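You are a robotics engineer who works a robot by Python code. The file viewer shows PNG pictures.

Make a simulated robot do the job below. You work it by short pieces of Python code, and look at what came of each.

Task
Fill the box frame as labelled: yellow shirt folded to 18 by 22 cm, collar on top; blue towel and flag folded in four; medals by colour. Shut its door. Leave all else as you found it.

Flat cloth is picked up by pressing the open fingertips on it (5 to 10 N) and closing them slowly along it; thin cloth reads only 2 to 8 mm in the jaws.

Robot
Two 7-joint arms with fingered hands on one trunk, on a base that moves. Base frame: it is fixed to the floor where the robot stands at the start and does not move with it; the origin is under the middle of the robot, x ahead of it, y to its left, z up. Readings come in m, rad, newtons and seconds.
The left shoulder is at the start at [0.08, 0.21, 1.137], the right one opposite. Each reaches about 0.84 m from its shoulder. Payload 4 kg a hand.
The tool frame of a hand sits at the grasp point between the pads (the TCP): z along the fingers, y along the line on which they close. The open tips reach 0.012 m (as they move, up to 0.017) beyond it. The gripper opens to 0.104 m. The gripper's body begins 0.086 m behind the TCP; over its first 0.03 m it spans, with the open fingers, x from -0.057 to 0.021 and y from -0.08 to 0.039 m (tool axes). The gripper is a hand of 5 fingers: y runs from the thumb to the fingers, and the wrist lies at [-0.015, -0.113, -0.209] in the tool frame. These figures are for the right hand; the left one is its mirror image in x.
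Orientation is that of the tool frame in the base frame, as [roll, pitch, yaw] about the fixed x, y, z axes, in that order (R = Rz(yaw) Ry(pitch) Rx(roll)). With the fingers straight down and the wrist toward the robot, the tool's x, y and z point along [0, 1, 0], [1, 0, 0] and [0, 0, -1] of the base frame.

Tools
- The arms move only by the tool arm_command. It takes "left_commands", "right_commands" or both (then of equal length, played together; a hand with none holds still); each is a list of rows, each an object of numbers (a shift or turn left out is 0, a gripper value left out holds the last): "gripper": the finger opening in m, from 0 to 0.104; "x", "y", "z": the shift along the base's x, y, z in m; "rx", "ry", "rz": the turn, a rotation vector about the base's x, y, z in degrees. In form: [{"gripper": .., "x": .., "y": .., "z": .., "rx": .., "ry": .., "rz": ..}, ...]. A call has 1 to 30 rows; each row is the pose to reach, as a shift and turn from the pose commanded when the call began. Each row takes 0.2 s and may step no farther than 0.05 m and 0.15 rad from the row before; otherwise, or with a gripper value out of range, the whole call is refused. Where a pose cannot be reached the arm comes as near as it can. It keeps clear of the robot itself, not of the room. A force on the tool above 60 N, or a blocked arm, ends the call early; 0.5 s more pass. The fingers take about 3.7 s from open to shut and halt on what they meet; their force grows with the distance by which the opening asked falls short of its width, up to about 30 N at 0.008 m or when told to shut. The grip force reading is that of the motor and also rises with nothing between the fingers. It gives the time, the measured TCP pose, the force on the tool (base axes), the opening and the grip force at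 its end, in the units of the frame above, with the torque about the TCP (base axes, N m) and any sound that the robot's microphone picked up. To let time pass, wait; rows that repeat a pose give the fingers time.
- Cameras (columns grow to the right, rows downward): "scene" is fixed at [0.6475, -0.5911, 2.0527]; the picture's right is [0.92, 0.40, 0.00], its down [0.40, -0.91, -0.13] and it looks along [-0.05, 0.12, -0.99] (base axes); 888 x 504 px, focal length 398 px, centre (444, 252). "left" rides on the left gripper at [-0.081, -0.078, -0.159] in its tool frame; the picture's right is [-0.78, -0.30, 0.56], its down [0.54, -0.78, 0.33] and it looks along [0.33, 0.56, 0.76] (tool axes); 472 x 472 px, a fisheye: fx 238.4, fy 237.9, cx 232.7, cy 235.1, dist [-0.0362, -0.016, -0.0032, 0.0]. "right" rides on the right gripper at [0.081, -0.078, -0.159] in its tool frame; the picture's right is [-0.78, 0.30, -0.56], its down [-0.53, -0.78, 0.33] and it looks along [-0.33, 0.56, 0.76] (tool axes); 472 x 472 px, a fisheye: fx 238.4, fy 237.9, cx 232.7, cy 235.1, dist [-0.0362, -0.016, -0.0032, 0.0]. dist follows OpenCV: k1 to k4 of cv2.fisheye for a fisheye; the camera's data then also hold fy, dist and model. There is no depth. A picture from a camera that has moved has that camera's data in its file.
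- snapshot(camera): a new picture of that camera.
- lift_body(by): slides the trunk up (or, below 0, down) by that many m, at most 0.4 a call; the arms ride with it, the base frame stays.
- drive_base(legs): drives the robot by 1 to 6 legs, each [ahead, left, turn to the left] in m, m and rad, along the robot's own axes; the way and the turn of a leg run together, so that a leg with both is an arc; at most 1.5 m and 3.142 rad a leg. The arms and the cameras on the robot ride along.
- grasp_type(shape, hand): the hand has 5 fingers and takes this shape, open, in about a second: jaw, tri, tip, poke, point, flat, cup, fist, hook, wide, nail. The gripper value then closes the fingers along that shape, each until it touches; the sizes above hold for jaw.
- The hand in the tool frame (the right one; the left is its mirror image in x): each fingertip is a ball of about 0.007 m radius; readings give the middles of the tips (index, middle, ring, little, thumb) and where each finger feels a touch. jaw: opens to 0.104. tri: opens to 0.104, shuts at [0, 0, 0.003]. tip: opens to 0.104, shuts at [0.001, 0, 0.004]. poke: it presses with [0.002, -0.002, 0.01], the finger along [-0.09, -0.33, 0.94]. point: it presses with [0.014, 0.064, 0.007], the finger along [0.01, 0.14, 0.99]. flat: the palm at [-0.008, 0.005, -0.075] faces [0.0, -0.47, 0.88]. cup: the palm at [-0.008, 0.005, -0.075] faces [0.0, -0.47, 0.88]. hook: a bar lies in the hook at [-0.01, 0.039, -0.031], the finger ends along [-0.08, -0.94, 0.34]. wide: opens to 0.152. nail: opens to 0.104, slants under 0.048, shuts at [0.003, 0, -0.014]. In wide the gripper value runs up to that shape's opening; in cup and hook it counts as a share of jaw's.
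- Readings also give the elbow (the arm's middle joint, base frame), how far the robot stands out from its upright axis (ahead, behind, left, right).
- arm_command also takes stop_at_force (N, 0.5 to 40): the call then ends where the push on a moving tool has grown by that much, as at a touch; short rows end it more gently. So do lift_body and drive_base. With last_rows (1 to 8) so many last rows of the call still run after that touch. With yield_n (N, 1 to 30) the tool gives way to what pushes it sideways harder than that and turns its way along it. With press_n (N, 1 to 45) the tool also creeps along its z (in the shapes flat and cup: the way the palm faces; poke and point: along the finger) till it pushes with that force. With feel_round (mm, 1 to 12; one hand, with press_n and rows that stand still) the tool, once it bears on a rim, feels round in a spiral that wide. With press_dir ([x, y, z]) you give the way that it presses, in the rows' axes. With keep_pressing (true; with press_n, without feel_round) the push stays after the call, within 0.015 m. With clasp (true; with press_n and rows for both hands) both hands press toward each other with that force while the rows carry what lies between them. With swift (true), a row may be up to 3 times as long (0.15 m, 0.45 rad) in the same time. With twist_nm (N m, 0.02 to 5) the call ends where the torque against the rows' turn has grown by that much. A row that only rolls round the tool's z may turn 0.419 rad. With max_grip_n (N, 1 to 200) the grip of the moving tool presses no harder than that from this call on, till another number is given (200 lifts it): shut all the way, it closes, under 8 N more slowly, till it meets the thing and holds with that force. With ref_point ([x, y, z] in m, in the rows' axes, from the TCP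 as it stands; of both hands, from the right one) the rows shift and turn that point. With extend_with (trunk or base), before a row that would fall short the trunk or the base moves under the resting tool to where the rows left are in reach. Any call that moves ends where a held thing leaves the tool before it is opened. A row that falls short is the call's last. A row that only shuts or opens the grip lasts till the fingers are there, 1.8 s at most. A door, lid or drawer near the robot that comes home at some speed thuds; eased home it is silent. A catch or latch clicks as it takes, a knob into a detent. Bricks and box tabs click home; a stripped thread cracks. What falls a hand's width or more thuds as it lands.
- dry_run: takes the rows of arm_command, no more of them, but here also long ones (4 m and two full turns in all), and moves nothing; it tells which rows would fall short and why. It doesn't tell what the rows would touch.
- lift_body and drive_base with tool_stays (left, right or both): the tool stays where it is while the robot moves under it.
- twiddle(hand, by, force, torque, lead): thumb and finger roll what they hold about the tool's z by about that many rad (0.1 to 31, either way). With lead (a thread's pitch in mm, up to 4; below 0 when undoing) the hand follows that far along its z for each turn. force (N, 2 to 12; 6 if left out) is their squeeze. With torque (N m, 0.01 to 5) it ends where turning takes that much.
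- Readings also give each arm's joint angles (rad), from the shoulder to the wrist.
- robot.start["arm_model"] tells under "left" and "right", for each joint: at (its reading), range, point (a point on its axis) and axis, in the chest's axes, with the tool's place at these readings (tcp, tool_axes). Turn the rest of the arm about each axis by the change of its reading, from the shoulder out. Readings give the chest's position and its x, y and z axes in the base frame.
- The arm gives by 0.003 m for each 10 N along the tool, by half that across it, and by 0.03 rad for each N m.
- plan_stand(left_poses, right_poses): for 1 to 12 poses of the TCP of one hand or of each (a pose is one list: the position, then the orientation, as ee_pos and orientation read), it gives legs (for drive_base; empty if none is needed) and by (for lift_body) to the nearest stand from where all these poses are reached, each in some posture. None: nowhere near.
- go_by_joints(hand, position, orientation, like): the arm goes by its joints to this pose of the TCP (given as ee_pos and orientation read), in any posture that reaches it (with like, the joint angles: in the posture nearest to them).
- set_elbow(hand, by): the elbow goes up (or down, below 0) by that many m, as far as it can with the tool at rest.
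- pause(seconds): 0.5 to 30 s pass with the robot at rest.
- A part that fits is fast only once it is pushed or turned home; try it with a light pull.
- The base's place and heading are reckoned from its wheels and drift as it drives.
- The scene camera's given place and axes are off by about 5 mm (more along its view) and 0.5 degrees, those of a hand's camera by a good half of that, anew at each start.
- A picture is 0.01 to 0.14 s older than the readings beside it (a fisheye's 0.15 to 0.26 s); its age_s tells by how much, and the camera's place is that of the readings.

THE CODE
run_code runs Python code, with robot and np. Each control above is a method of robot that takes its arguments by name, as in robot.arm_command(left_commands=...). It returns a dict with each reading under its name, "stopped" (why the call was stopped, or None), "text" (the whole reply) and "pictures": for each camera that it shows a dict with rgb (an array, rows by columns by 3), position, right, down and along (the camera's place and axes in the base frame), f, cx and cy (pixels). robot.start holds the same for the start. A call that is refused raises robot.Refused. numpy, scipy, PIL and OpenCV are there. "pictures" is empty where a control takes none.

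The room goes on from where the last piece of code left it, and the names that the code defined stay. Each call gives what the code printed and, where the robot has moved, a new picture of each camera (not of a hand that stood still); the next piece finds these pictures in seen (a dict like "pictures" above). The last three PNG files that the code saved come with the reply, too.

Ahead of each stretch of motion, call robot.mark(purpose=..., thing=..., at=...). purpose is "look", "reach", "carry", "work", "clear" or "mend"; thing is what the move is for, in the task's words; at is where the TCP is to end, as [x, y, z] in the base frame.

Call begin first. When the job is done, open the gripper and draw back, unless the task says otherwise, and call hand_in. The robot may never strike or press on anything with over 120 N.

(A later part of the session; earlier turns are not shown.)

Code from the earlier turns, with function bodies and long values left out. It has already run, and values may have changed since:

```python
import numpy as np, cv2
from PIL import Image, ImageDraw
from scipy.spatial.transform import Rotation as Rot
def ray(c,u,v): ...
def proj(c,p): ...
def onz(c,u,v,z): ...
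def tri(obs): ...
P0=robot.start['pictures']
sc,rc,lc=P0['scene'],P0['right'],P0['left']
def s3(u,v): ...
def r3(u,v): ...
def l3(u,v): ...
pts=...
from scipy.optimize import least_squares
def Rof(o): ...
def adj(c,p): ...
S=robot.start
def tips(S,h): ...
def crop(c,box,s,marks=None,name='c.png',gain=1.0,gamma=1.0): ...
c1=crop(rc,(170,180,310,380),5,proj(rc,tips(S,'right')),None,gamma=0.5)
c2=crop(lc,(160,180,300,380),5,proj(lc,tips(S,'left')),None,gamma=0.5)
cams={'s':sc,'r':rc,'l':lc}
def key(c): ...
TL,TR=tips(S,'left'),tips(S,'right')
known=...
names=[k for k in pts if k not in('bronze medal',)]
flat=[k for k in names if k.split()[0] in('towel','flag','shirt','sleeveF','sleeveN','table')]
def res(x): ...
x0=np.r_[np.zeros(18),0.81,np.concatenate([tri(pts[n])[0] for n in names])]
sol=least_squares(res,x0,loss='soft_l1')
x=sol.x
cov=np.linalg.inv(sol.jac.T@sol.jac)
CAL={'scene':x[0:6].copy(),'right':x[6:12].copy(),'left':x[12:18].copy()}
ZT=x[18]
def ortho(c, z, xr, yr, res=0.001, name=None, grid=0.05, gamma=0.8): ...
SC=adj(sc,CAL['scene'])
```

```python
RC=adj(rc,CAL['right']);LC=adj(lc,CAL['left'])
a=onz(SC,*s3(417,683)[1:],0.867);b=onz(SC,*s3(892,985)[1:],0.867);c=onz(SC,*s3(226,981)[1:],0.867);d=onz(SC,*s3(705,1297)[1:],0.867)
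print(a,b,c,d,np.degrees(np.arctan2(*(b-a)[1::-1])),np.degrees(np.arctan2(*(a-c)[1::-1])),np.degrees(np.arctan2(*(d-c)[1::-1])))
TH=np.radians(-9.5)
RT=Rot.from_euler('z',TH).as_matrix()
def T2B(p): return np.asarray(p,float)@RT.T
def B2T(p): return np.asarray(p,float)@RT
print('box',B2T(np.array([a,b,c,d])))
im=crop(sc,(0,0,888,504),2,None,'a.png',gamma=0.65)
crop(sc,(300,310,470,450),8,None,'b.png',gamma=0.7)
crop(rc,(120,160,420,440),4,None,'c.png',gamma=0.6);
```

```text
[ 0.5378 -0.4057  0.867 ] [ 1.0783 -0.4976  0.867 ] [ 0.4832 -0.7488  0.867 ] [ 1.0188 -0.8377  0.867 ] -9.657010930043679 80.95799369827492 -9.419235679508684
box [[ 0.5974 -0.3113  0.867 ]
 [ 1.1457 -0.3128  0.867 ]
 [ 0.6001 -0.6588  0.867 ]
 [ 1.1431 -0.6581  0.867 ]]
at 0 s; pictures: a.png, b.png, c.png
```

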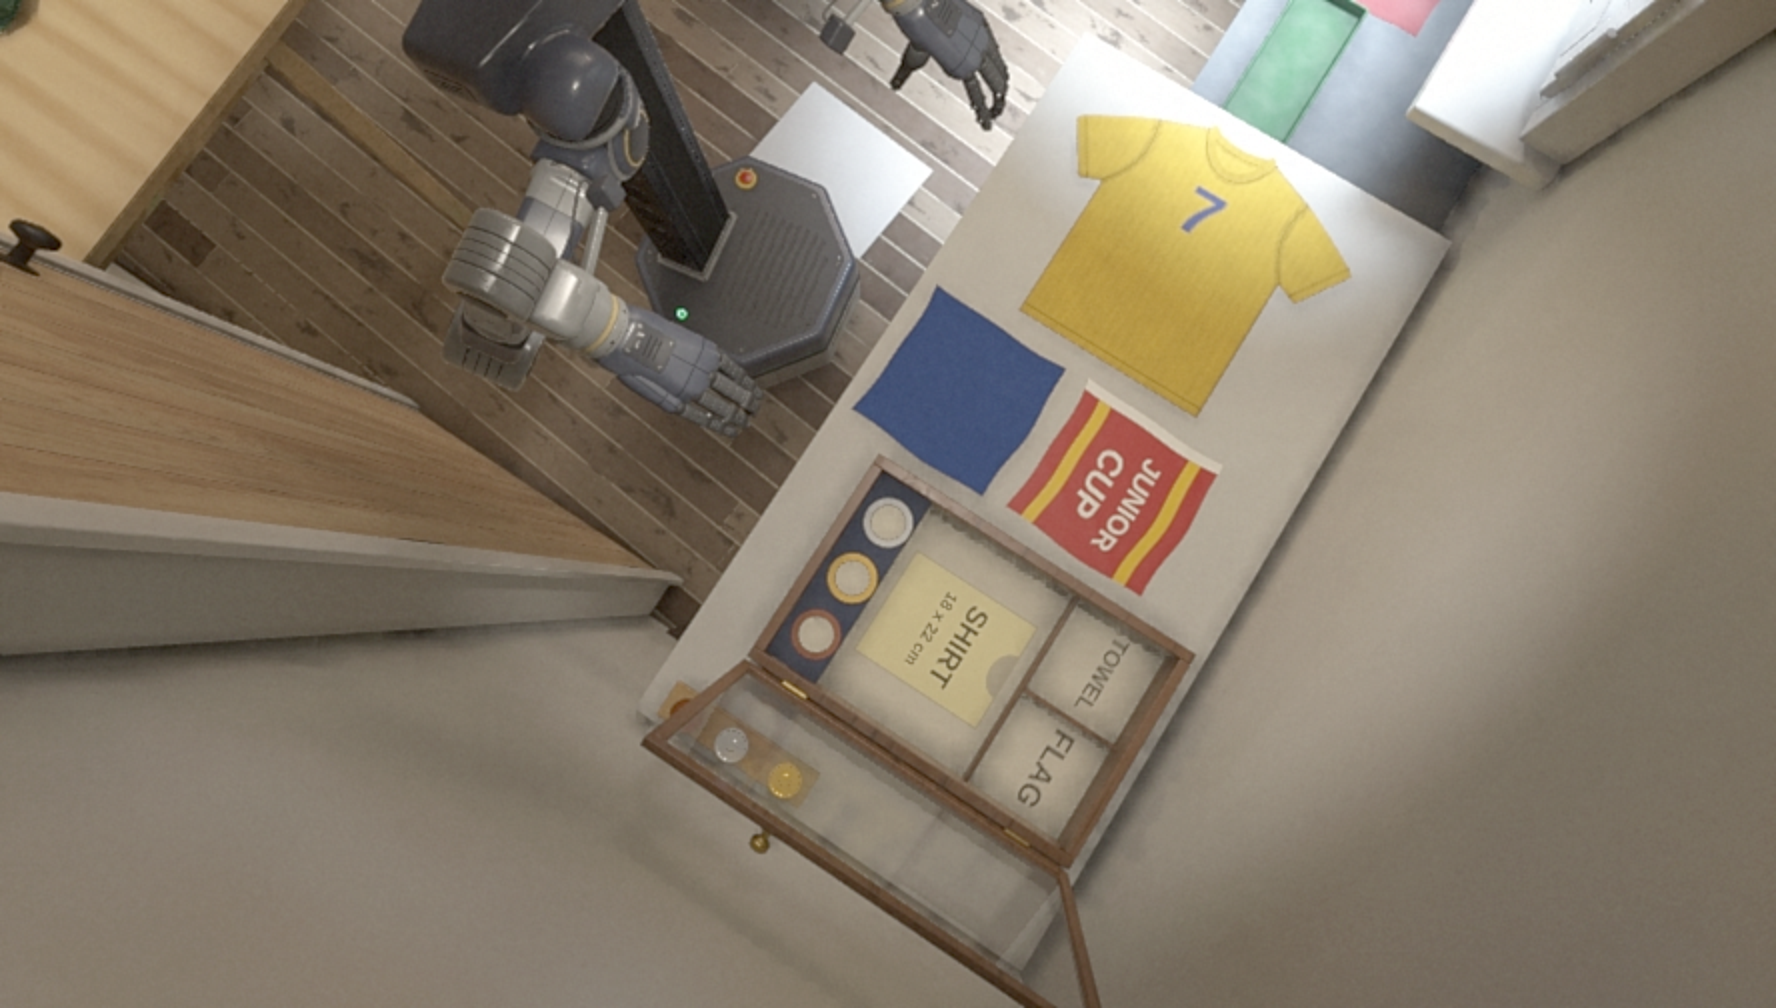

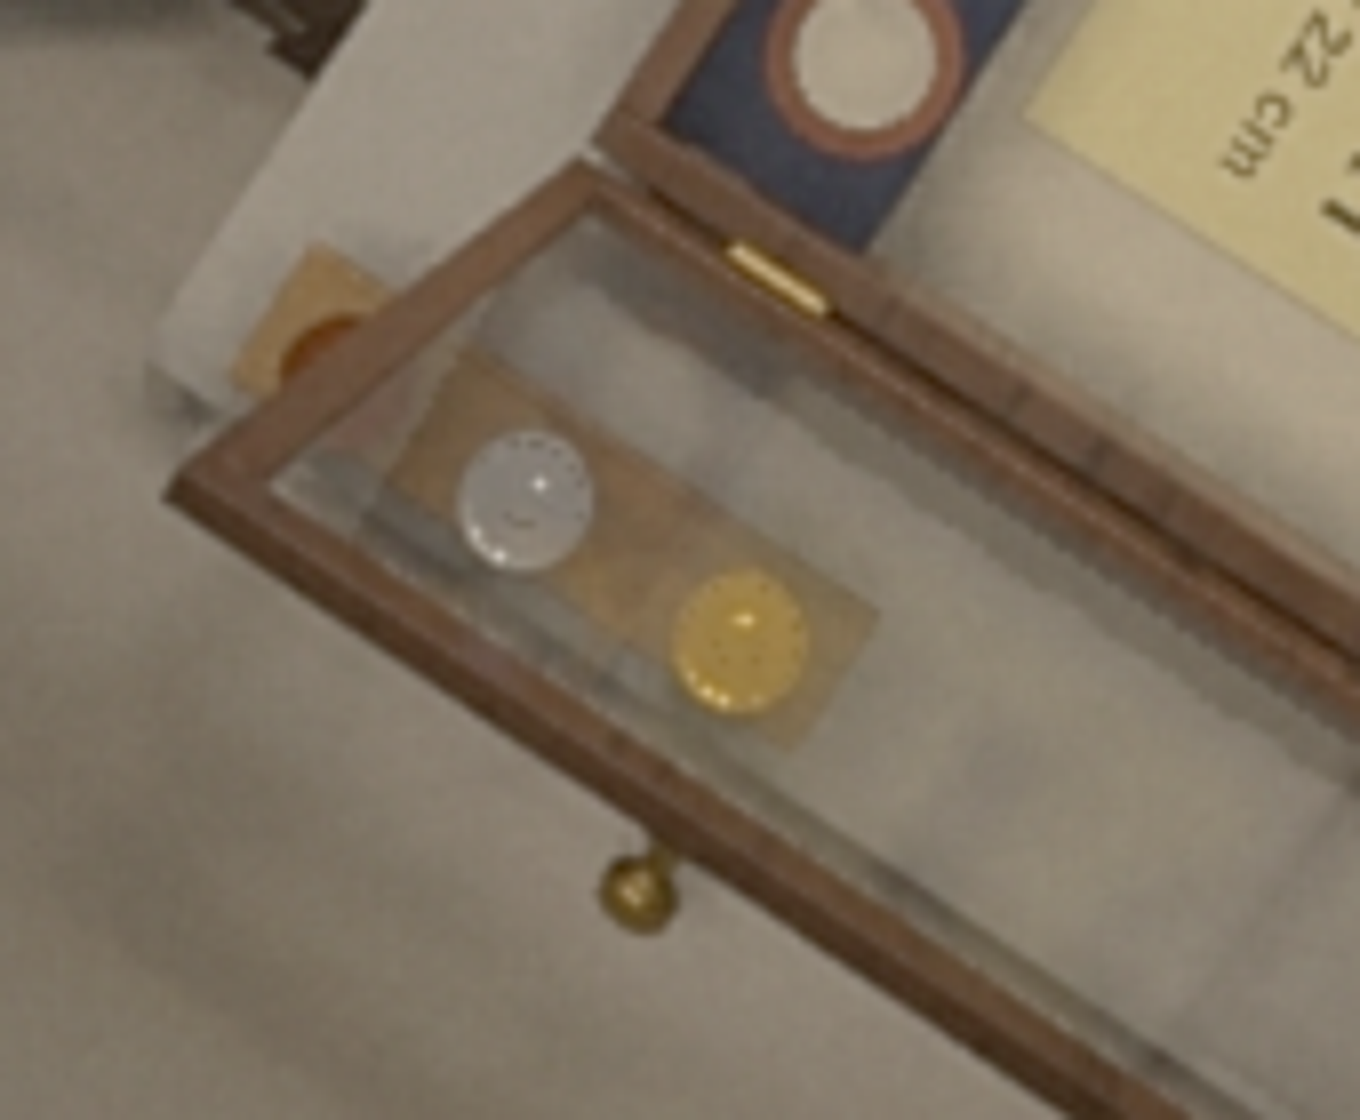

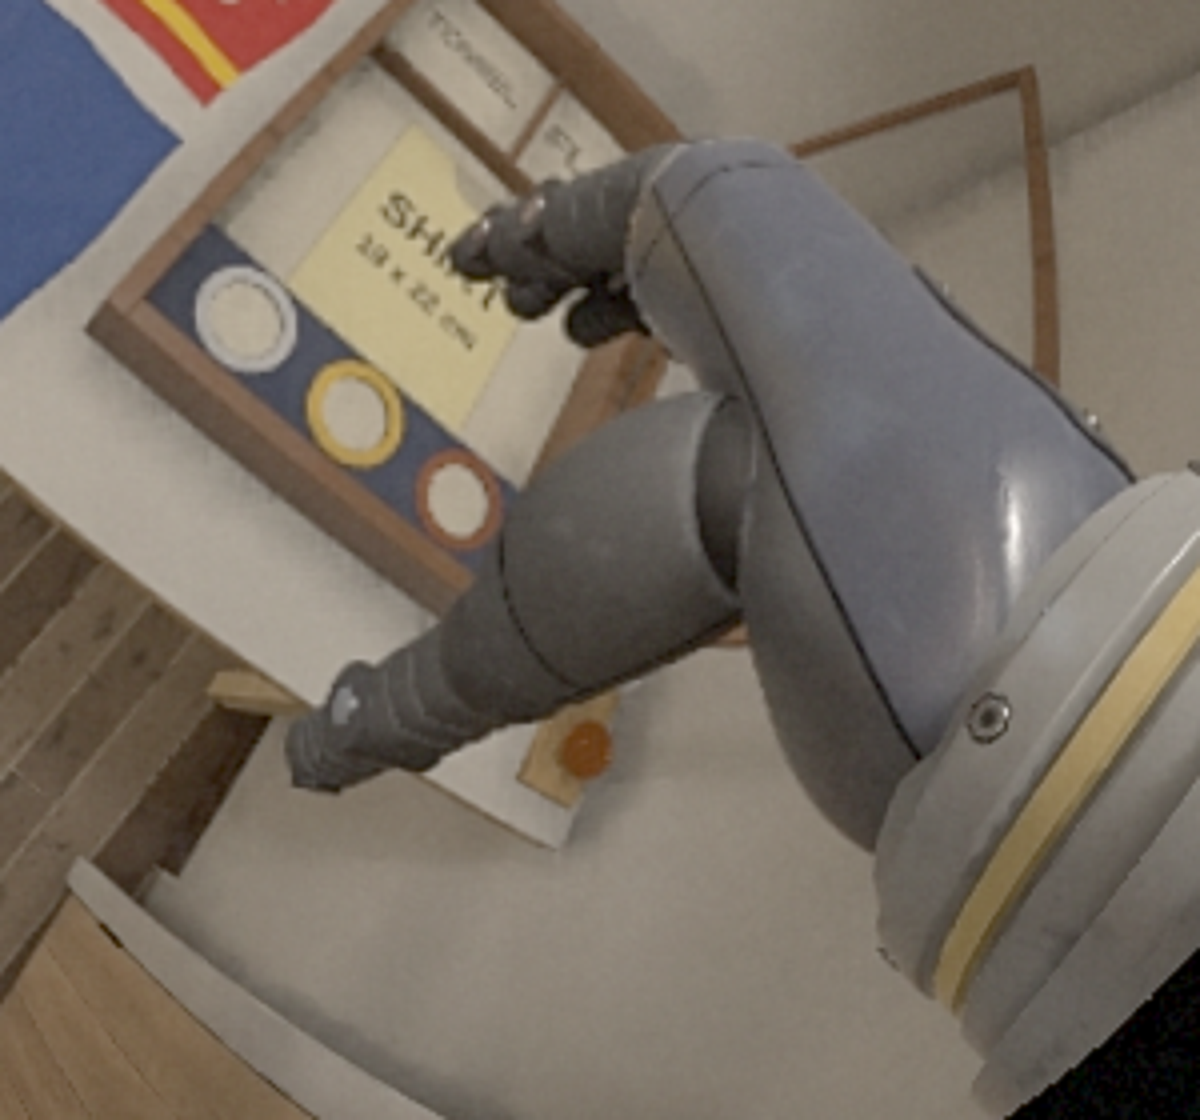

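```python
def sb(x,y): return (SC,300+x/8-.5,310+y/8-.5)
def rb(x,y): return (RC,120+x/4-.5,160+y/4-.5)
def sa(x,y): return (SC,x/2-.5,y/2-.5)
def show(n,p,e=None): print(n,B2T(p),e if e is not None else '')
show('bronze',*tri([sb(338,375),rb(586,749)]))
show('strip near-left',*tri([sb(318,243),rb(519,777)]))
show('strip near-right',*tri([sb(230,378),rb(572,805)]))
show('table NR',*tri([sb(152,352),rb(557,848)]))
for z in (0.803,0.82,0.84,0.85):
    print(z)
    for n,o in dict(silver=sb(526,502),gold=sb(741,641),s1=sb(318,243),s2=sb(230,378),s3=sb(882,608),s4=sb(795,750)).items(): show(n,onz(*o,z))
# door: hinge line and far top corner
def onplaneT(c,u,v,ax,val):
    o,d=ray(c,u,v);o=B2T(o);d=B2T(d);return o+d*(val-o[ax])/d[ax]
print('door near top in',onplaneT(*sb(178,470),0,0.599),onplaneT(*sb(163,497),0,0.599))
print('door near bottom',onplaneT(*sb(580,157),0,0.599))
print('door far top',onplaneT(*rb(1032,66),0,1.144))
print('hinge',onplaneT(*sb(780,278),2,0.87))
for z in (1.15,1.18,1.2,1.22): print('knob',onplaneT(*sb(638,893),2,z))
# wall / room door
show('door jamb foot',*tri([sa(682,580),rb(78,858)]))
print('wall foot',onplaneT(*sa(672,634),2,0.1),onplaneT(*rb(178,877),2,0.1))
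print('jamb',onplaneT(*sa(682,580),2,0.0),onplaneT(*sa(418,404),2,0.0))
print('door knob',[onplaneT(*sa(35,236),2,z) for z in (0.95,1.0,1.05)])
print('other table',[onplaneT(*sa(100,262),2,z) for z in (0.72,0.8)],[onplaneT(*sa(300,0),2,z) for z in (0.72,0.8)])
for z in (0.2,0.25,0.3):
  print('base',z,[onz(*sa(*p),z)[:2] for p in [(748,157),(822,187),(858,258),(828,333),(750,365),(640,258),(735,213),(703,277)]])
print('paper',[onplaneT(*sa(*p),2,0) for p in [(814,82),(932,171),(860,258)]])
print('corner wall',onplaneT(*rb(1199,68),0,1.2),onplaneT(*rb(1060,145),0,1.2))
print('table', B2T(onz(*s3(728,50),0.803)) if False else '',B2T(onz(SC,*s3(728,50)[1:],0.803)),B2T(onz(SC,*s3(1277,364)[1:],0.803)),B2T(onz(SC,*s3(635,1462)[1:],0.803)))
print('sill',[onplaneT(*sa(1408,114),2,z) for z in (0.85,0.9,0.95,1.0)])
show('sill',*tri([sa(1408,114),(RC,275/3,108/3)]))
```

```text
bronze [ 0.564  -0.7868  0.8388] [0.0023, 0.0023]
strip near-left [ 0.5248 -0.7586  0.811 ] [0.0009, 0.0009]
strip near-right [ 0.5261 -0.8169  0.8139] [0.0015, 0.0015]
table NR [ 0.4919 -0.8296  0.8022] [0.0004, 0.0004]
0.803
silver [ 0.6439 -0.7978  0.803 ] 
gold [ 0.7408 -0.7961  0.803 ] 
s1 [ 0.5227 -0.761   0.803 ] 
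s2 [ 0.523  -0.8209  0.803 ] 
s3 [ 0.779  -0.7572  0.803 ] 
s4 [ 0.7798 -0.8181  0.803 ] 
0.82
silver [ 0.6451 -0.7935  0.82  ] 
gold [ 0.7407 -0.7918  0.82  ] 
s1 [ 0.5256 -0.7572  0.82  ] 
s2 [ 0.5259 -0.8162  0.82  ] 
s3 [ 0.7784 -0.7534  0.82  ] 
s4 [ 0.7792 -0.8135  0.82  ] 
0.84
silver [ 0.6466 -0.7883  0.84  ] 
gold [ 0.7406 -0.7867  0.84  ] 
s1 [ 0.529  -0.7527  0.84  ] 
s2 [ 0.5293 -0.8108  0.84  ] 
s3 [ 0.7777 -0.7489  0.84  ] 
s4 [ 0.7785 -0.808   0.84  ] 
0.85
silver [ 0.6473 -0.7858  0.85  ] 
gold [ 0.7406 -0.7841  0.85  ] 
s1 [ 0.5307 -0.7504  0.85  ] 
s2 [ 0.5311 -0.808   0.85  ] 
s3 [ 0.7773 -0.7467  0.85  ] 
s4 [ 0.7781 -0.8053  0.85  ] 
door near top in [ 0.599  -0.7267  1.2378] [ 0.599  -0.7352  1.2343]
door near bottom [ 0.599  -0.6663  0.8866]
door far top [ 1.144  -0.7293  1.2212]
hinge [ 0.6821 -0.6655  0.87  ]
knob [ 0.7521 -0.7775  1.15  ]
knob [ 0.7515 -0.7675  1.18  ]
knob [ 0.7512 -0.7609  1.2   ]
knob [ 0.7508 -0.7542  1.22  ]
door jamb foot [ 0.2489 -0.7294  0.0038] [0.0009, 0.0009]
wall foot [ 0.3245 -0.8386  0.1   ] [ 0.3102 -0.8374  0.1   ]
jamb [ 0.2474 -0.7305  0.    ] [-0.6021 -0.7259  0.    ]
door knob [array([-0.603 , -0.7123,  0.95  ]), array([-0.5419, -0.7017,  1.    ]), array([-0.4808, -0.6911,  1.05  ])]
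other table [array([-0.7561, -0.7364,  0.72  ]), array([-0.666 , -0.7209,  0.8   ])] [array([-0.7661, -0.1499,  0.72  ]), array([-0.6755, -0.1698,  0.8   ])]
base 0.2 [array([-0.1146,  0.2618]), array([0.0852, 0.2614]), array([0.2391, 0.1288]), array([ 0.2477, -0.0719]), array([ 0.108 , -0.2172]), array([-0.2488, -0.0784]), array([-0.0837,  0.1168]), array([-0.0874, -0.0621])]
base 0.25 [array([-0.094 ,  0.2386]), array([0.1004, 0.2382]), array([0.2501, 0.1092]), array([ 0.2585, -0.0861]), array([ 0.1226, -0.2275]), array([-0.2246, -0.0924]), array([-0.064 ,  0.0975]), array([-0.0675, -0.0766])]
base 0.3 [array([-0.0734,  0.2154]), array([0.1156, 0.215 ]), array([0.2611, 0.0896]), array([ 0.2693, -0.1003]), array([ 0.1372, -0.2377]), array([-0.2003, -0.1064]), array([-0.0442,  0.0782]), array([-0.0477, -0.091 ])]
paper [array([-0.2216,  0.5984,  0.    ]), array([0.1933, 0.5529, 0.    ]), array([0.1627, 0.2394, 0.    ])]
corner wall [ 1.2    -0.8464  1.3738] [ 1.2    -0.8516  1.1887]
table  [0.4933 0.4943 0.803 ] [1.1856 0.4959 0.803 ] [ 1.1875 -0.8366  0.803 ]
sill [array([1.0085, 0.6134, 0.85  ]), array([0.997 , 0.5677, 0.9   ]), array([0.9856, 0.5219, 0.95  ]), array([0.9741, 0.4762, 1.    ])]
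sill [0.982  0.5197 0.9573] [0.0041, 0.0041]
at 0 s; pictures: none, as the robot has not moved
```

```python
AM=robot.start['arm_model']
def fk(h,q,full=False):
    m=AM[h];R=np.eye(3);t=np.zeros(3);ps=[];ax=[]
    for i in range(7):
        a=np.array(m['axis'][i]);a=a/np.linalg.norm(a);p=np.array(m['point'][i])
        ps.append(R@p+t);ax.append(R@a)
        Ri=Rot.from_rotvec(a*(q[i]-m['at'][i])).as_matrix()
        t=R@(p-Ri@p)+t;R=R@Ri
    P=R@np.array(m['tcp'])+t;Q=R@np.array(m['tool_axes']).T
    return (P,Q,np.array(ps),np.array(ax)) if full else (P,Q)
def ik(h,P,Q,q0,it=60):
    lo,hi=np.array(AM[h]['range']).T;q=np.clip(np.array(q0,float),lo,hi)
    for _ in range(it):
        p,R,ps,ax=fk(h,q,True)
        e=np.r_[P-p,0.3*Rot.from_matrix(Q@R.T).as_rotvec()]
        if np.linalg.norm(e)<2e-4:break
        J=np.vstack([np.cross(ax,p-ps).T,0.3*ax.T])
        for _ in range(2):
            dq=J.T@np.linalg.solve(J@J.T+1e-4*np.eye(6),e)
            blk=((q<=lo+1e-6)&(dq<0))|((q>=hi-1e-6)&(dq>0))
            if not blk.any():break
            J[:,blk]=0
        dq*=min(1,0.4/np.abs(dq).max());q=np.clip(q+dq,lo,hi)
    return q,np.linalg.norm(e)
R0=np.array([[0,1,0],[1,0,0],[0,0,-1.]]).T
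def RQ(yaw=0,pitch=0,roll=0):
    # in table frame. pitch>0: fingers tip away from the wrist (forward); roll about the closing axis
    return Rot.from_euler('z',yaw,degrees=True).as_matrix()@Rot.from_euler('y',-pitch,degrees=True).as_matrix()@Rot.from_euler('x',roll,degrees=True).as_matrix()@R0
def orthoT(c,z,ur,wr,res=0.001,name=None,grid=0.05,gamma=0.8,f=None):
    f=f or T2B
    xs=np.arange(ur[1],ur[0],-res);ys=np.arange(wr[1],wr[0],-res)
    X,Y=np.meshgrid(xs,ys,indexing='ij')
    uv=proj(c,f(np.stack([X,Y,np.full_like(X,z)],-1))).astype(np.float32)
    a=cv2.remap(c['rgb'],uv[...,0],uv[...,1],cv2.INTER_CUBIC);raw=a.copy()
    a=(255*(a/255.)**gamma).astype(np.uint8)
    im=Image.fromarray(a);d=ImageDraw.Draw(im,'RGBA')
    if grid:
        for gx in np.arange(np.ceil(ur[0]/grid)*grid,ur[1],grid):
            r=(ur[1]-gx)/res;d.line([0,r,im.width,r],fill=(0,255,255,70));d.text((2,r),'%.2f'%gx,fill=(255,0,255))
        for gy in np.arange(np.ceil(wr[0]/grid)*grid,wr[1],grid):
            r=(wr[1]-gy)/res;d.line([r,0,r,im.height],fill=(0,255,255,70));d.text((r,2),'%.2f'%gy,fill=(255,0,255))
    if name: im.save(name)
    return im,raw
orthoT(SC,0.805,(0.45,1.2),(-0.35,0.55),0.0006,'o.png');
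print('leg foot',onplaneT(RC,104/3,606/3,2,0.0),onplaneT(RC,520/3,1000/3,2,0.0),onplaneT(LC,850/3,948/3,2,0.0))
print('paper',[onplaneT(LC,x/3,y/3,2,0) for x,y in[(845,1143),(853,1311),(1001,1127)]])
print(robot.plan_stand(left_poses=[list(T2B(p))+list(Rot.from_matrix(RT@RQ()).as_euler('xyz')) for p in [(0.585,0.345,0.815),(0.87,0.345,0.815),(1.05,0.345,0.815),(0.73,0.345,0.93)]],
  right_poses=[list(T2B(p))+list(Rot.from_matrix(RT@RQ()).as_euler('xyz')) for p in [(0.67,0.045,0.815),(0.785,0.045,0.815),(0.965,0.045,0.815),(0.73,0.045,0.88)]]))
```

```text
leg foot [0.6014 0.4359 0.    ] [ 0.5941 -0.776   0.    ] [0.5881 0.4506 0.    ]
paper [array([0.1906, 0.5448, 0.    ]), array([-0.2305,  0.5942,  0.    ]), array([0.1552, 0.233 , 0.    ])]
{'stopped': None, 'text': 'legs: [[0.45, -0.075, 0.0]]\nby: 0.0', 'legs': [[0.45, -0.075, 0.0]], 'by': 0.0, 'pictures': {}}
at 0 s; pictures: scene, o.png
```

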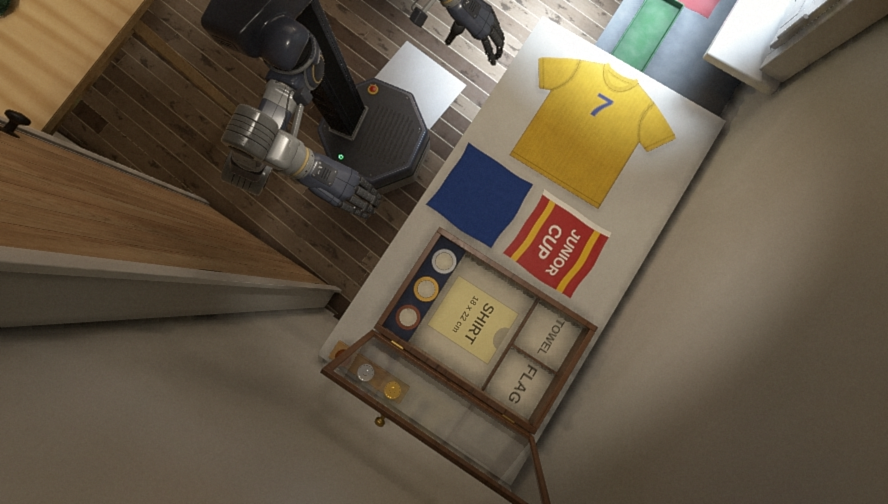

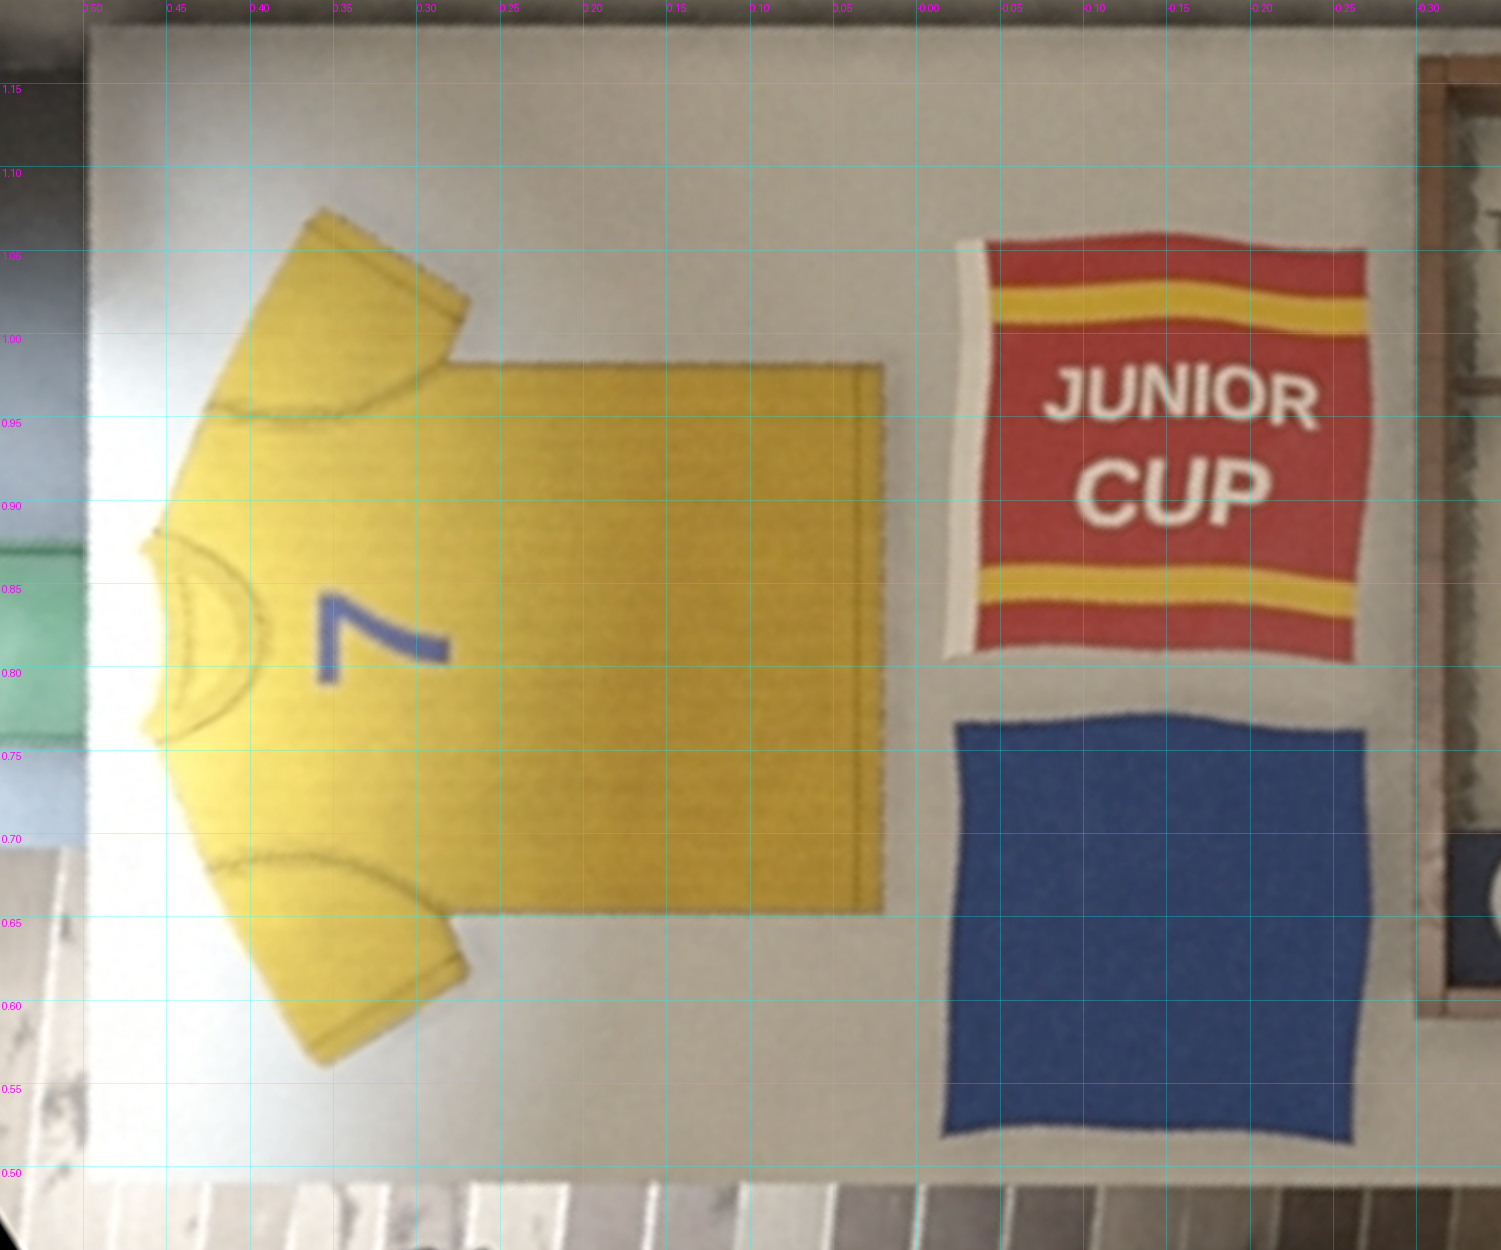

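```python
rng=np.random.default_rng(0)
def family(h,stand,p,Q,n=25):
    u,w,hd,zc=stand
    Rb=Rot.from_euler('z',hd,degrees=True).as_matrix();o=np.array([u,w,zc])
    Pc=Rb.T@(np.array(p)-o);Qc=Rb.T@Q;out=[]
    lo,hi=np.array(AM[h]['range']).T
    for i in range(n):
        q0=np.array(AM[h]['at'])+rng.normal(0,0.7,7)
        q,e=ik(h,Pc,Qc,q0,40)
        if e<1e-3:
            el=Rb@fk(h,q,True)[2][3]+o
            out.append((min((q-lo).min(),(hi-q).min()),q,el))
    return sorted(out,key=lambda t:-t[0])
for stand in [(0.33,0.18,0,1.14),(0.33,0.18,0,1.24),(0.36,0.18,0,1.24)]:
    print(stand)
    for h,p,Q in [('left',(0.585,0.345,0.815),RQ()),('left',(0.73,0.345,0.93),RQ()),('left',(1.05,0.345,0.815),RQ()),('right',(0.67,0.045,0.815),RQ()),('right',(0.965,0.045,0.815),RQ())]:
        f=family(h,stand,p,Q,12)
        print(h,p,len(f),*([round(f[0][0],2),f[0][1].round(2),f[0][2].round(2)] if f else []))
```

```text
(0.33, 0.18, 0, 1.14)
left (0.585, 0.345, 0.815) 10 0.0 [ 1.13  1.22 -2.56  2.55 -0.09 -1.53  1.76] [0.52 0.66 1.05]
left (0.73, 0.345, 0.93) 12 0.28 [ 0.98  1.28 -1.44  2.29  0.82 -1.63  1.16] [0.55 0.64 1.05]
left (1.05, 0.345, 0.815) 12 0.72 [ 0.25  1.11 -0.94  0.76  0.57 -1.01  0.4 ] [0.66 0.47 1.  ]
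right (0.67, 0.045, 0.815) 11 0.23 [ 1.57  0.47 -2.19  2.34 -0.05 -1.56  0.75] [ 0.39 -0.17  0.88]
right (0.965, 0.045, 0.815) 12 0.91 [ 0.51  1.14 -1.42  1.25  0.67 -1.1   0.82] [ 0.64 -0.18  1.01]
(0.33, 0.18, 0, 1.24)
left (0.585, 0.345, 0.815) 1 0.24 [ 0.51 -0.91 -0.29  2.23  0.01 -0.73 -0.4 ] [0.19 0.28 1.07]
left (0.73, 0.345, 0.93) 12 0.36 [ 1.21  0.71 -1.73  2.21  0.27 -1.52  0.82] [0.46 0.58 1.01]
left (1.05, 0.345, 0.815) 12 0.46 [ 0.21  1.17 -1.55  0.49  1.03 -0.63  0.53] [0.67 0.47 1.12]
right (0.67, 0.045, 0.815) 12 0.36 [ 1.06 -0.79 -0.75  2.08 -0.19 -0.88 -0.55] [0.29 0.16 1.04]
right (0.965, 0.045, 0.815) 12 1.02 [ 0.37  0.77 -1.03  1.06  0.3  -0.97  0.58] [ 0.59 -0.12  1.02]
(0.36, 0.18, 0, 1.24)
left (0.585, 0.345, 0.815) 1 0.01 [ 0.91 -1.14 -0.23  2.26  0.4  -0.73 -1.11] [0.26 0.17 1.13]
left (0.73, 0.345, 0.93) 12 0.26 [ 1.24  0.91 -1.91  2.3   0.3  -1.48  1.06] [0.5  0.63 1.06]
left (1.05, 0.345, 0.815) 12 0.71 [ 0.16  0.84 -0.59  0.74  0.25 -0.87  0.3 ] [0.65 0.44 1.03]
right (0.67, 0.045, 0.815) 12 0.23 [ 1.03 -0.92 -0.63  2.14 -0.1  -0.81 -0.68] [0.3  0.18 1.07]
right (0.965, 0.045, 0.815) 12 1.01 [ 0.52  0.78 -1.26  1.21  0.33 -1.    0.72] [ 0.61 -0.15  1.02]
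at 0 s; pictures: none, as the robot has not moved
```

```python
import copy
st=dict(robot.start)
REG=np.zeros(3)   # drift of the reckoned frame against the table frame: du,dw,dyaw
def Rz(a): return Rot.from_euler('z',a).as_matrix()
def RTB(): return RT@Rz(REG[2])
def W2B(p): return (np.asarray(p,float)@Rz(REG[2]).T+np.array([REG[0],REG[1],0]))@RT.T
def B2W(p): return (np.asarray(p,float)@RT-np.array([REG[0],REG[1],0]))@Rz(REG[2])
def upd(r):
    global st
    for k,v in r.items():
        if k not in('pictures',): st[k]=v
    return r
def pose(h): return B2W(st[h+'_ee_pos']),RTB().T@Rof(st[h+'_orientation'])
def ypr(Q):
    a=Rot.from_matrix(Q@R0.T).as_euler('ZYX',degrees=True);return np.array([a[0],-a[1],a[2]])
def basepose():
    x,y,a=st['robot x, y, heading'];p=B2W([x,y,0]);return np.array([p[0],p[1],np.degrees(a-TH-REG[2])])
def rep(r=None,hands=('left','right')):
    if r is not None: upd(r);print('stopped:',r.get('stopped'),'t',r.get('clock'))
    if r is not None:
        for l in r['text'].split('\n'):
            if not l.startswith(('left_','right_','clock','trunk','robot x','stands','chest')): print('  >',l)
    for h in hands:
        p,Q=pose(h)
        print(h,p,ypr(Q).round(1),'F',(np.array(st[h+'_contact_force'])@RTB()).round(1),'g',st[h+'_grip_width'],st[h+'_gripper_force'],'el',B2W(st[h+'_elbow']).round(2),'q',np.round(st[h+'_joint angles'],2))
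    print('base',basepose().round(3),'chest z',st['chest position'][2])
def leg_to(u,w,hd=0,frm=None):
    b=basepose() if frm is None else np.array(frm);th=np.radians(hd-b[2])
    d=Rz(np.radians(b[2])+th/2).T@np.array([u-b[0],w-b[1],0])/np.sinc(th/2/np.pi)
    return [float(d[0]),float(d[1]),float(th)]
def mark(purpose,thing,p): robot.mark(purpose=purpose,thing=thing,at=[float(v) for v in W2B(p)])
def torows(h,traj,ref=None):
    # traj: list of (p,Q,g) in the table frame
    p0,Q0=ref if ref is not None else pose(h);R=RTB();rows=[]
    for p,Q,g in traj:
        d=R@(np.array(p)-p0);rv=R@Rot.from_matrix(Q@Q0.T).as_rotvec(degrees=True)
        row=dict(x=float(d[0]),y=float(d[1]),z=float(d[2]),rx=float(rv[0]),ry=float(rv[1]),rz=float(rv[2]))
        if g is not None: row['gripper']=float(g)
        rows.append(row)
    return rows
leg=leg_to(0.2,0.17,0);print(leg)
mark('reach','yellow shirt',(0.585,0.35,0.85))
rep(robot.drive_base(legs=[leg]))
```

```text
[0.2112159032827443, 0.15216430830854677, -0.1618062789394613]
stopped: None t 2.5
left [0.6659 0.1331 1.175 ] [ 0.  -0.1  0.2] F [-0.2 -0.6  2.1] g 0.1035 0.0 el [0.56 0.41 1.23] q [ 0.04  1.91 -1.    1.43  1.14 -2.03  1.19]
right [ 0.5678 -0.2927  1.2395] [-0.1 -0.2  0.2] F [ 0.7 -1.   0. ] g 0.1037 0.0 el [ 0.31 -0.33  1.19] q [ 1.43  1.8  -0.48  1.35  1.57 -2.03  0.05]
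base [ 0.196  0.17  -0.298] chest z 1.1371
at 2 s; pictures: scene, right, left
```

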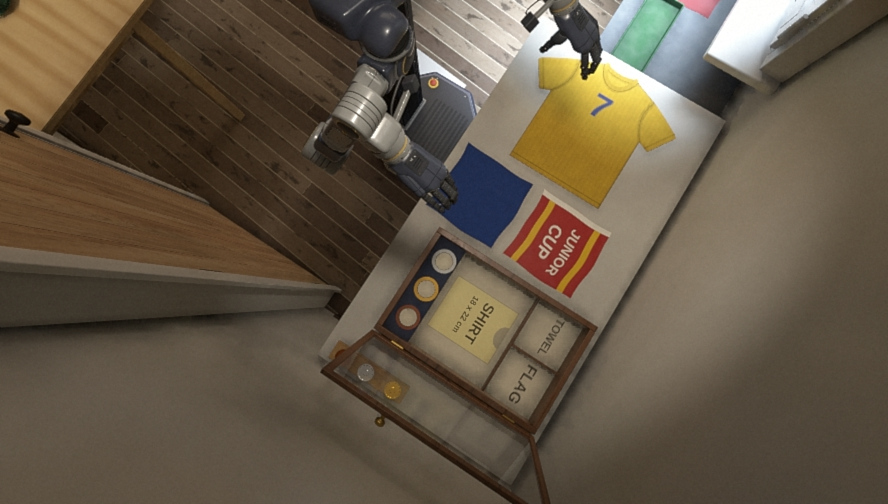

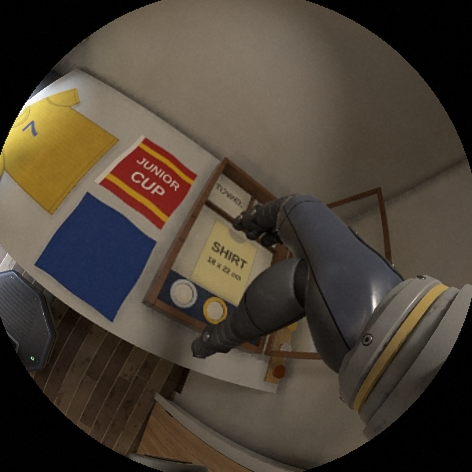

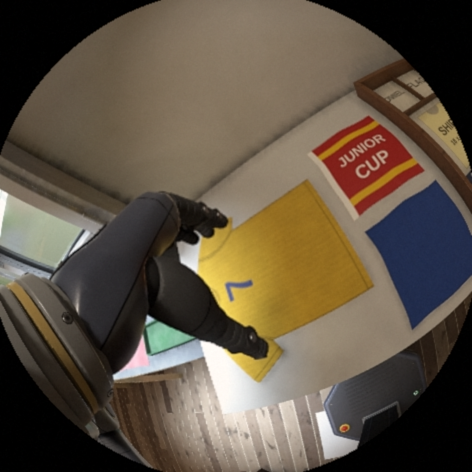

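```python
def hc(h,pics=None): return adj((pics or seen)[h],CAL[h])
def scn(pics=None): return adj((pics or seen)['scene'],CAL['scene'])
P1=dict(seen)
def oH(h,z,ur,wr,res=0.001,name=None,pics=None,**k): return orthoT(hc(h,pics),z,ur,wr,res,name,f=W2B,**k)
def oS(z,ur,wr,res=0.001,name=None,pics=None,**k): return orthoT(scn(pics),z,ur,wr,res,name,**k)
def shiftat(A,B,u,w,ur,wr,res,half=0.035,srch=0.025):
    r=int(round((ur[1]-u)/res));c=int(round((wr[1]-w)/res));h=int(half/res);s=int(srch/res)
    def ft(I):
        I=np.log(cv2.GaussianBlur(I.astype(np.float32),(0,0),0.002/res)+8);
        return np.dstack([np.hypot(cv2.Sobel(I[...,k],cv2.CV_32F,1,0),cv2.Sobel(I[...,k],cv2.CV_32F,0,1)) for k in range(3)]).sum(2)
    a=ft(A)[r-h:r+h,c-h:c+h];b=ft(B)[r-h-s:r+h+s,c-h-s:c+h+s]
    m=cv2.matchTemplate(b,a,cv2.TM_CCOEFF_NORMED);i,j=np.unravel_index(m.argmax(),m.shape)
    return -(i-s)*res,-(j-s)*res,float(m.max())
ur,wr=(0.42,1.26),(-0.4,0.58)
A=oS(0.805,ur,wr,pics=P0)[1]
LM=[(0.653,0.021),(0.981,0.021),(1.021,0.268),(0.616,0.268),(0.56,0.357),(0.82,0.32),(0.52,-0.015),(0.515,-0.262),(0.765,-0.023),(0.81,-0.26),(0.96,-0.1),(0.91,-0.18),(1.05,-0.04)]
ims=[]
for h in('left','right'):
    im,B=oH(h,0.805,ur,wr);ims.append(np.array(im))
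    print(h)
    for u,w in LM: print((u,w),np.round(shiftat(A,B,u,w,ur,wr,0.001),3))
Image.fromarray(np.hstack(ims)).save('o.png')
```

```text
left
(0.653, 0.021) [0.    0.    0.947]
(0.981, 0.021) [0.    0.    0.942]
(1.021, 0.268) [0.022 0.01  0.608]
(0.616, 0.268) [ 0.002 -0.005  0.684]
(0.56, 0.357) [0.001 0.001 0.97 ]
(0.82, 0.32) [ 0.002 -0.001  0.988]
(0.52, -0.015) [-0.001  0.     0.722]
(0.515, -0.262) [0.024 0.022 0.13 ]
(0.765, -0.023) [ 0.001 -0.001  0.989]
(0.81, -0.26) [-0.001  0.     0.978]
(0.96, -0.1) [-0.001  0.     0.969]
(0.91, -0.18) [-0.001  0.     0.974]
(1.05, -0.04) [ 0.    -0.001  0.974]
right
(0.653, 0.021) [ 0.    -0.001  0.957]
(0.981, 0.021) [ 0.001 -0.002  0.958]
(1.021, 0.268) [ 0.004 -0.001  0.924]
(0.616, 0.268) [-0.013 -0.013  0.088]
(0.56, 0.357) [0.025 0.025 0.   ]
(0.82, 0.32) [0.003 0.001 0.985]
(0.52, -0.015) [-0.001  0.001  0.969]
(0.515, -0.262) [-0.001  0.     0.961]
(0.765, -0.023) [0.002 0.    0.991]
(0.81, -0.26) [-0.002 -0.001  0.977]
(0.96, -0.1) [-0.001 -0.001  0.956]
(0.91, -0.18) [-0.001 -0.001  0.974]
(1.05, -0.04) [ 0.    -0.001  0.965]
at 2 s; pictures: o.png
```

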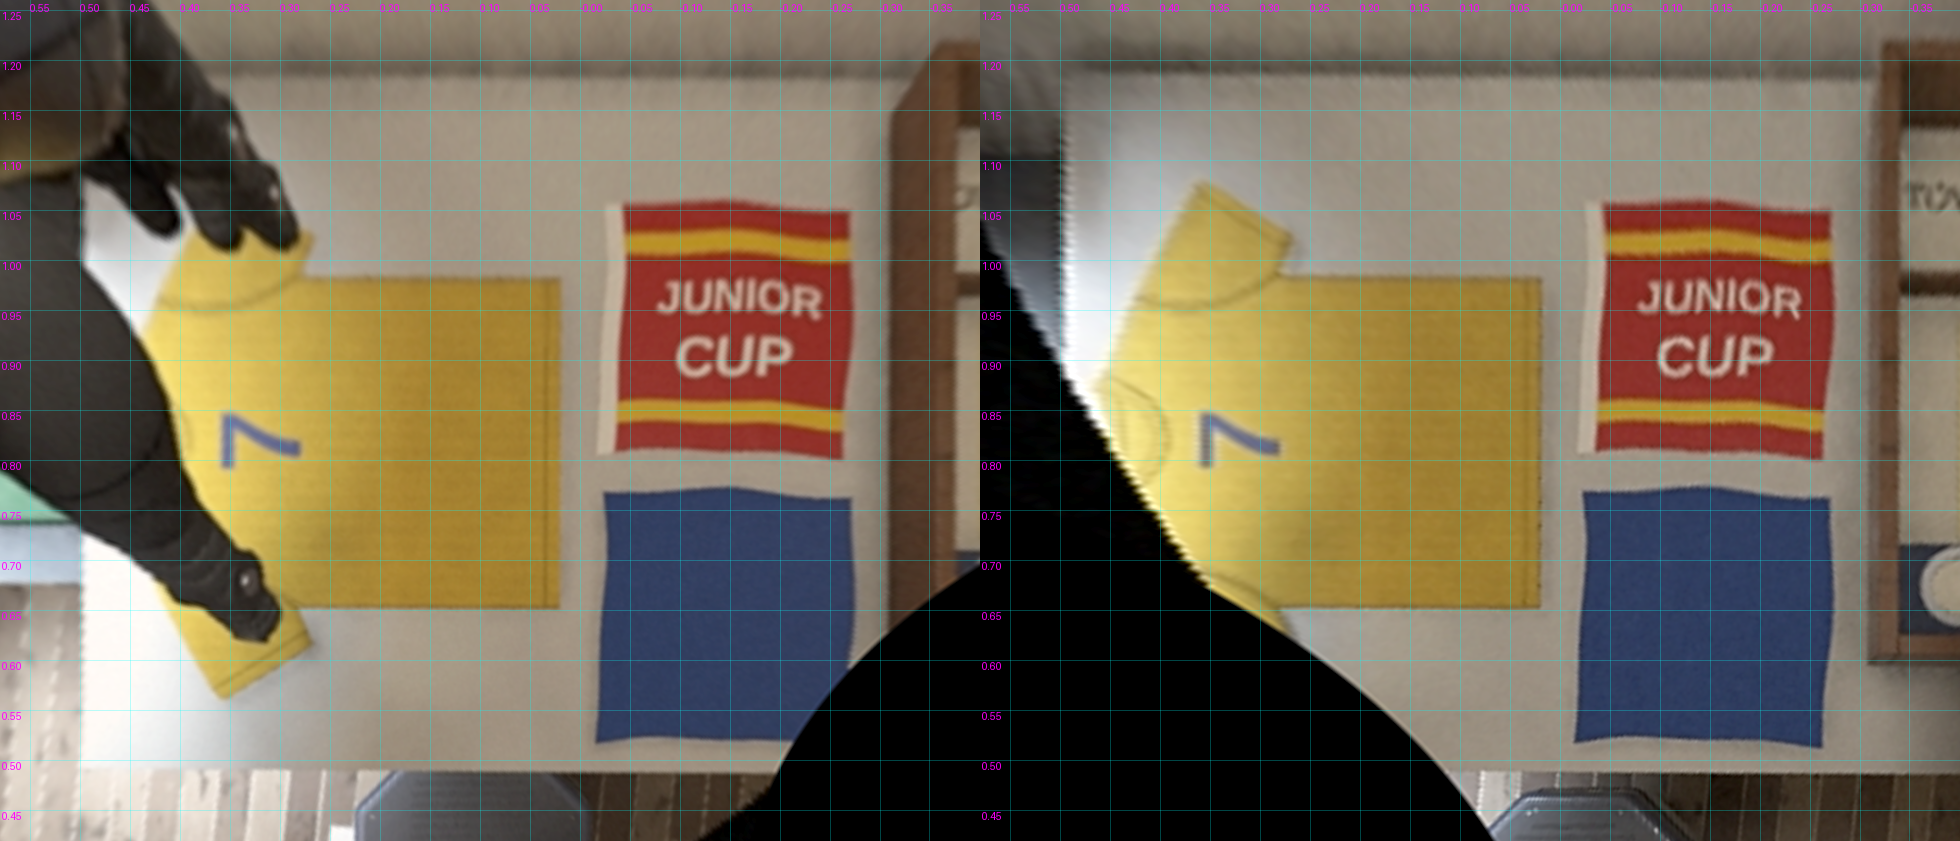

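```python
from scipy.interpolate import CubicSpline, PchipInterpolator
from scipy.spatial.transform import Slerp
def ease(n):
    t=np.arange(1,n+1)/n
    return 0.45*t+0.55*(0.5-0.5*np.cos(np.pi*t))
def path(h,wps,n,g=None,start=None):
    # wps: list of (p,Q or None); smooth curve from the present pose
    p0,Q0=start if start is not None else pose(h)
    ps=[p0];Qs=[Q0]
    for p,Q in wps: ps.append(np.array(p,float));Qs.append(Qs[-1] if Q is None else Q)
    ps=np.array(ps);Rs=Rot.from_matrix(np.array(Qs))
    d=[max(np.linalg.norm(ps[i+1]-ps[i]),0.25*(Rs[i+1]*Rs[i].inv()).magnitude(),1e-4) for i in range(len(ps)-1)]
    s=np.r_[0,np.cumsum(d)];s/=s[-1]
    f=PchipInterpolator(s,ps);sl=Slerp(s,Rs);e=np.clip(ease(n),0,1)
    if g is not None:
        g0=st[h+'_grip_width'];gs=[float(np.clip(g0+np.clip(g-g0,-0.0056*(i+1),0.0056*(i+1)),0,0.104)) for i in range(n)];gs[-1]=g
    else: gs=[None]*n
    return [(f(t),sl(t).as_matrix(),gg) for t,gg in zip(e,gs)]
def steps(h,tr,start=None):
    p,Q=start if start is not None else pose(h);a=b=0
    for p2,Q2,_ in tr:
        a=max(a,np.linalg.norm(p2-p));b=max(b,Rot.from_matrix(Q2@Q.T).magnitude());p,Q=p2,Q2
    return a,b
def plan(L=None,R=None,gl=None,gr=None,n=None,vmax=0.042,wmax=0.135):
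    for k in range(n or 2,31):
        out={}
        if L: out['left']=path('left',L,k,gl)
        if R: out['right']=path('right',R,k,gr)
        if all(steps(h,t)[0]<=vmax and steps(h,t)[1]<=wmax for h,t in out.items()): return out
    raise Exception('too long')
def cmd(tr,refs=None): return {h+'_commands':torows(h,t,(refs or {}).get(h)) for h,t in tr.items()}
def dry(tr):
    r=robot.dry_run(**cmd(tr));print('dry:',len(next(iter(tr.values()))),r['text']);return r
def go(tr,refs=None,quiet=False,**k):
    r=robot.arm_command(**cmd(tr,refs),**k)
    if quiet: upd(r)
    else: rep(r,tuple(tr.keys()))
    return r
tr=plan(L=[((0.62,0.32,0.98),RQ()),((0.601,0.35,0.85),RQ())],R=[((0.64,-0.08,1.0),RQ(30)),((0.668,0.045,0.88),RQ(45))],gl=0.04,gr=0.036)
dry(tr);
```

```text
dry: 16 every row is in reach
left fingertips at the last pose, as now bent (base frame): [[0.705, 0.233, 0.847], [0.709, 0.249, 0.846], [0.713, 0.266, 0.85], [0.713, 0.281, 0.869], [0.591, 0.258, 0.848]]
right fingertips at the last pose, as now bent (base frame): [[0.709, -0.025, 0.877], [0.719, -0.038, 0.876], [0.729, -0.052, 0.88], [0.736, -0.065, 0.899], [0.617, -0.098, 0.878]]
at 2 s; pictures: scene
```

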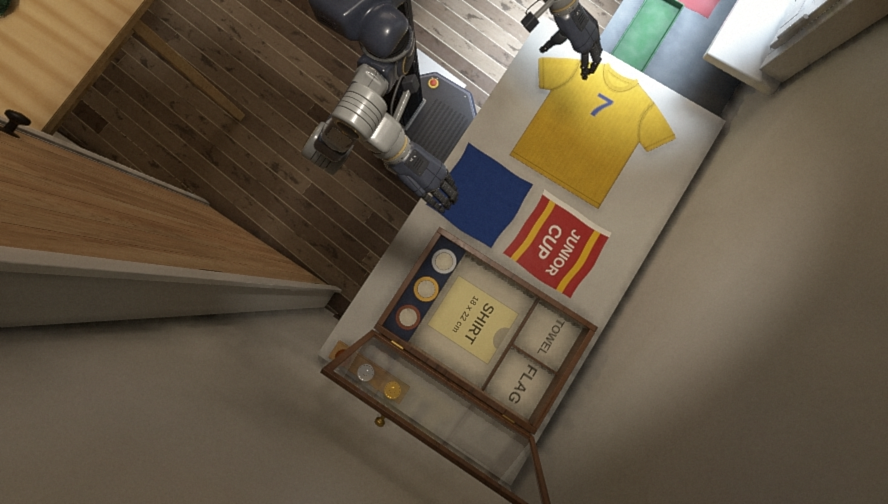

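```python
mark('reach','yellow shirt',(0.601,0.35,0.85))
r=go(tr)
print(st['left_fingertips'],st['right_fingertips'])
ims=[np.array(oH('left',0.805,(0.5,0.85),(0.15,0.52),0.0005,pics=r['pictures'])[0]),np.array(oH('right',0.805,(0.5,0.85),(-0.12,0.25),0.0005,pics=r['pictures'])[0])]
Image.fromarray(np.hstack(ims)).save('o.png')
```

```text
stopped: None t 6.8
  > left joints allow a turn about the tool's z of: [0.698, -1.745]
  > right joints allow a turn about the tool's z of: [2.618, -3.142]
left [0.5998 0.353  0.85  ] [ 0.   0.  -0.2] F [-0.1  1.2  2.1] g 0.04 0.1 el [0.37 0.65 1.06] q [ 1.17  1.28 -1.85  2.27  0.56 -1.3   1.24]
right [0.6674 0.0468 0.8799] [44.8 -0.2  0.1] F [ 1.  -2.  -0.6] g 0.0367 0.2 el [ 0.42 -0.27  1.  ] q [ 0.94  1.12 -1.41  1.9   1.12 -1.21  0.08]
base [ 0.196  0.169 -0.298] chest z 1.1373
[[-0.0067, 0.0271, 0.0042], [0.0109, 0.0269, 0.0048], [0.0265, 0.0273, 0.0005], [0.043, 0.03, -0.0118], [-0.0002, -0.0279, 0.0027]] [[0.0059, 0.0253, 0.0046], [-0.0106, 0.0249, 0.0039], [-0.0272, 0.0257, 0.0], [-0.0417, 0.0284, -0.0121], [-0.0001, -0.026, 0.0032]]
at 7 s; pictures: scene, right, left, o.png
```

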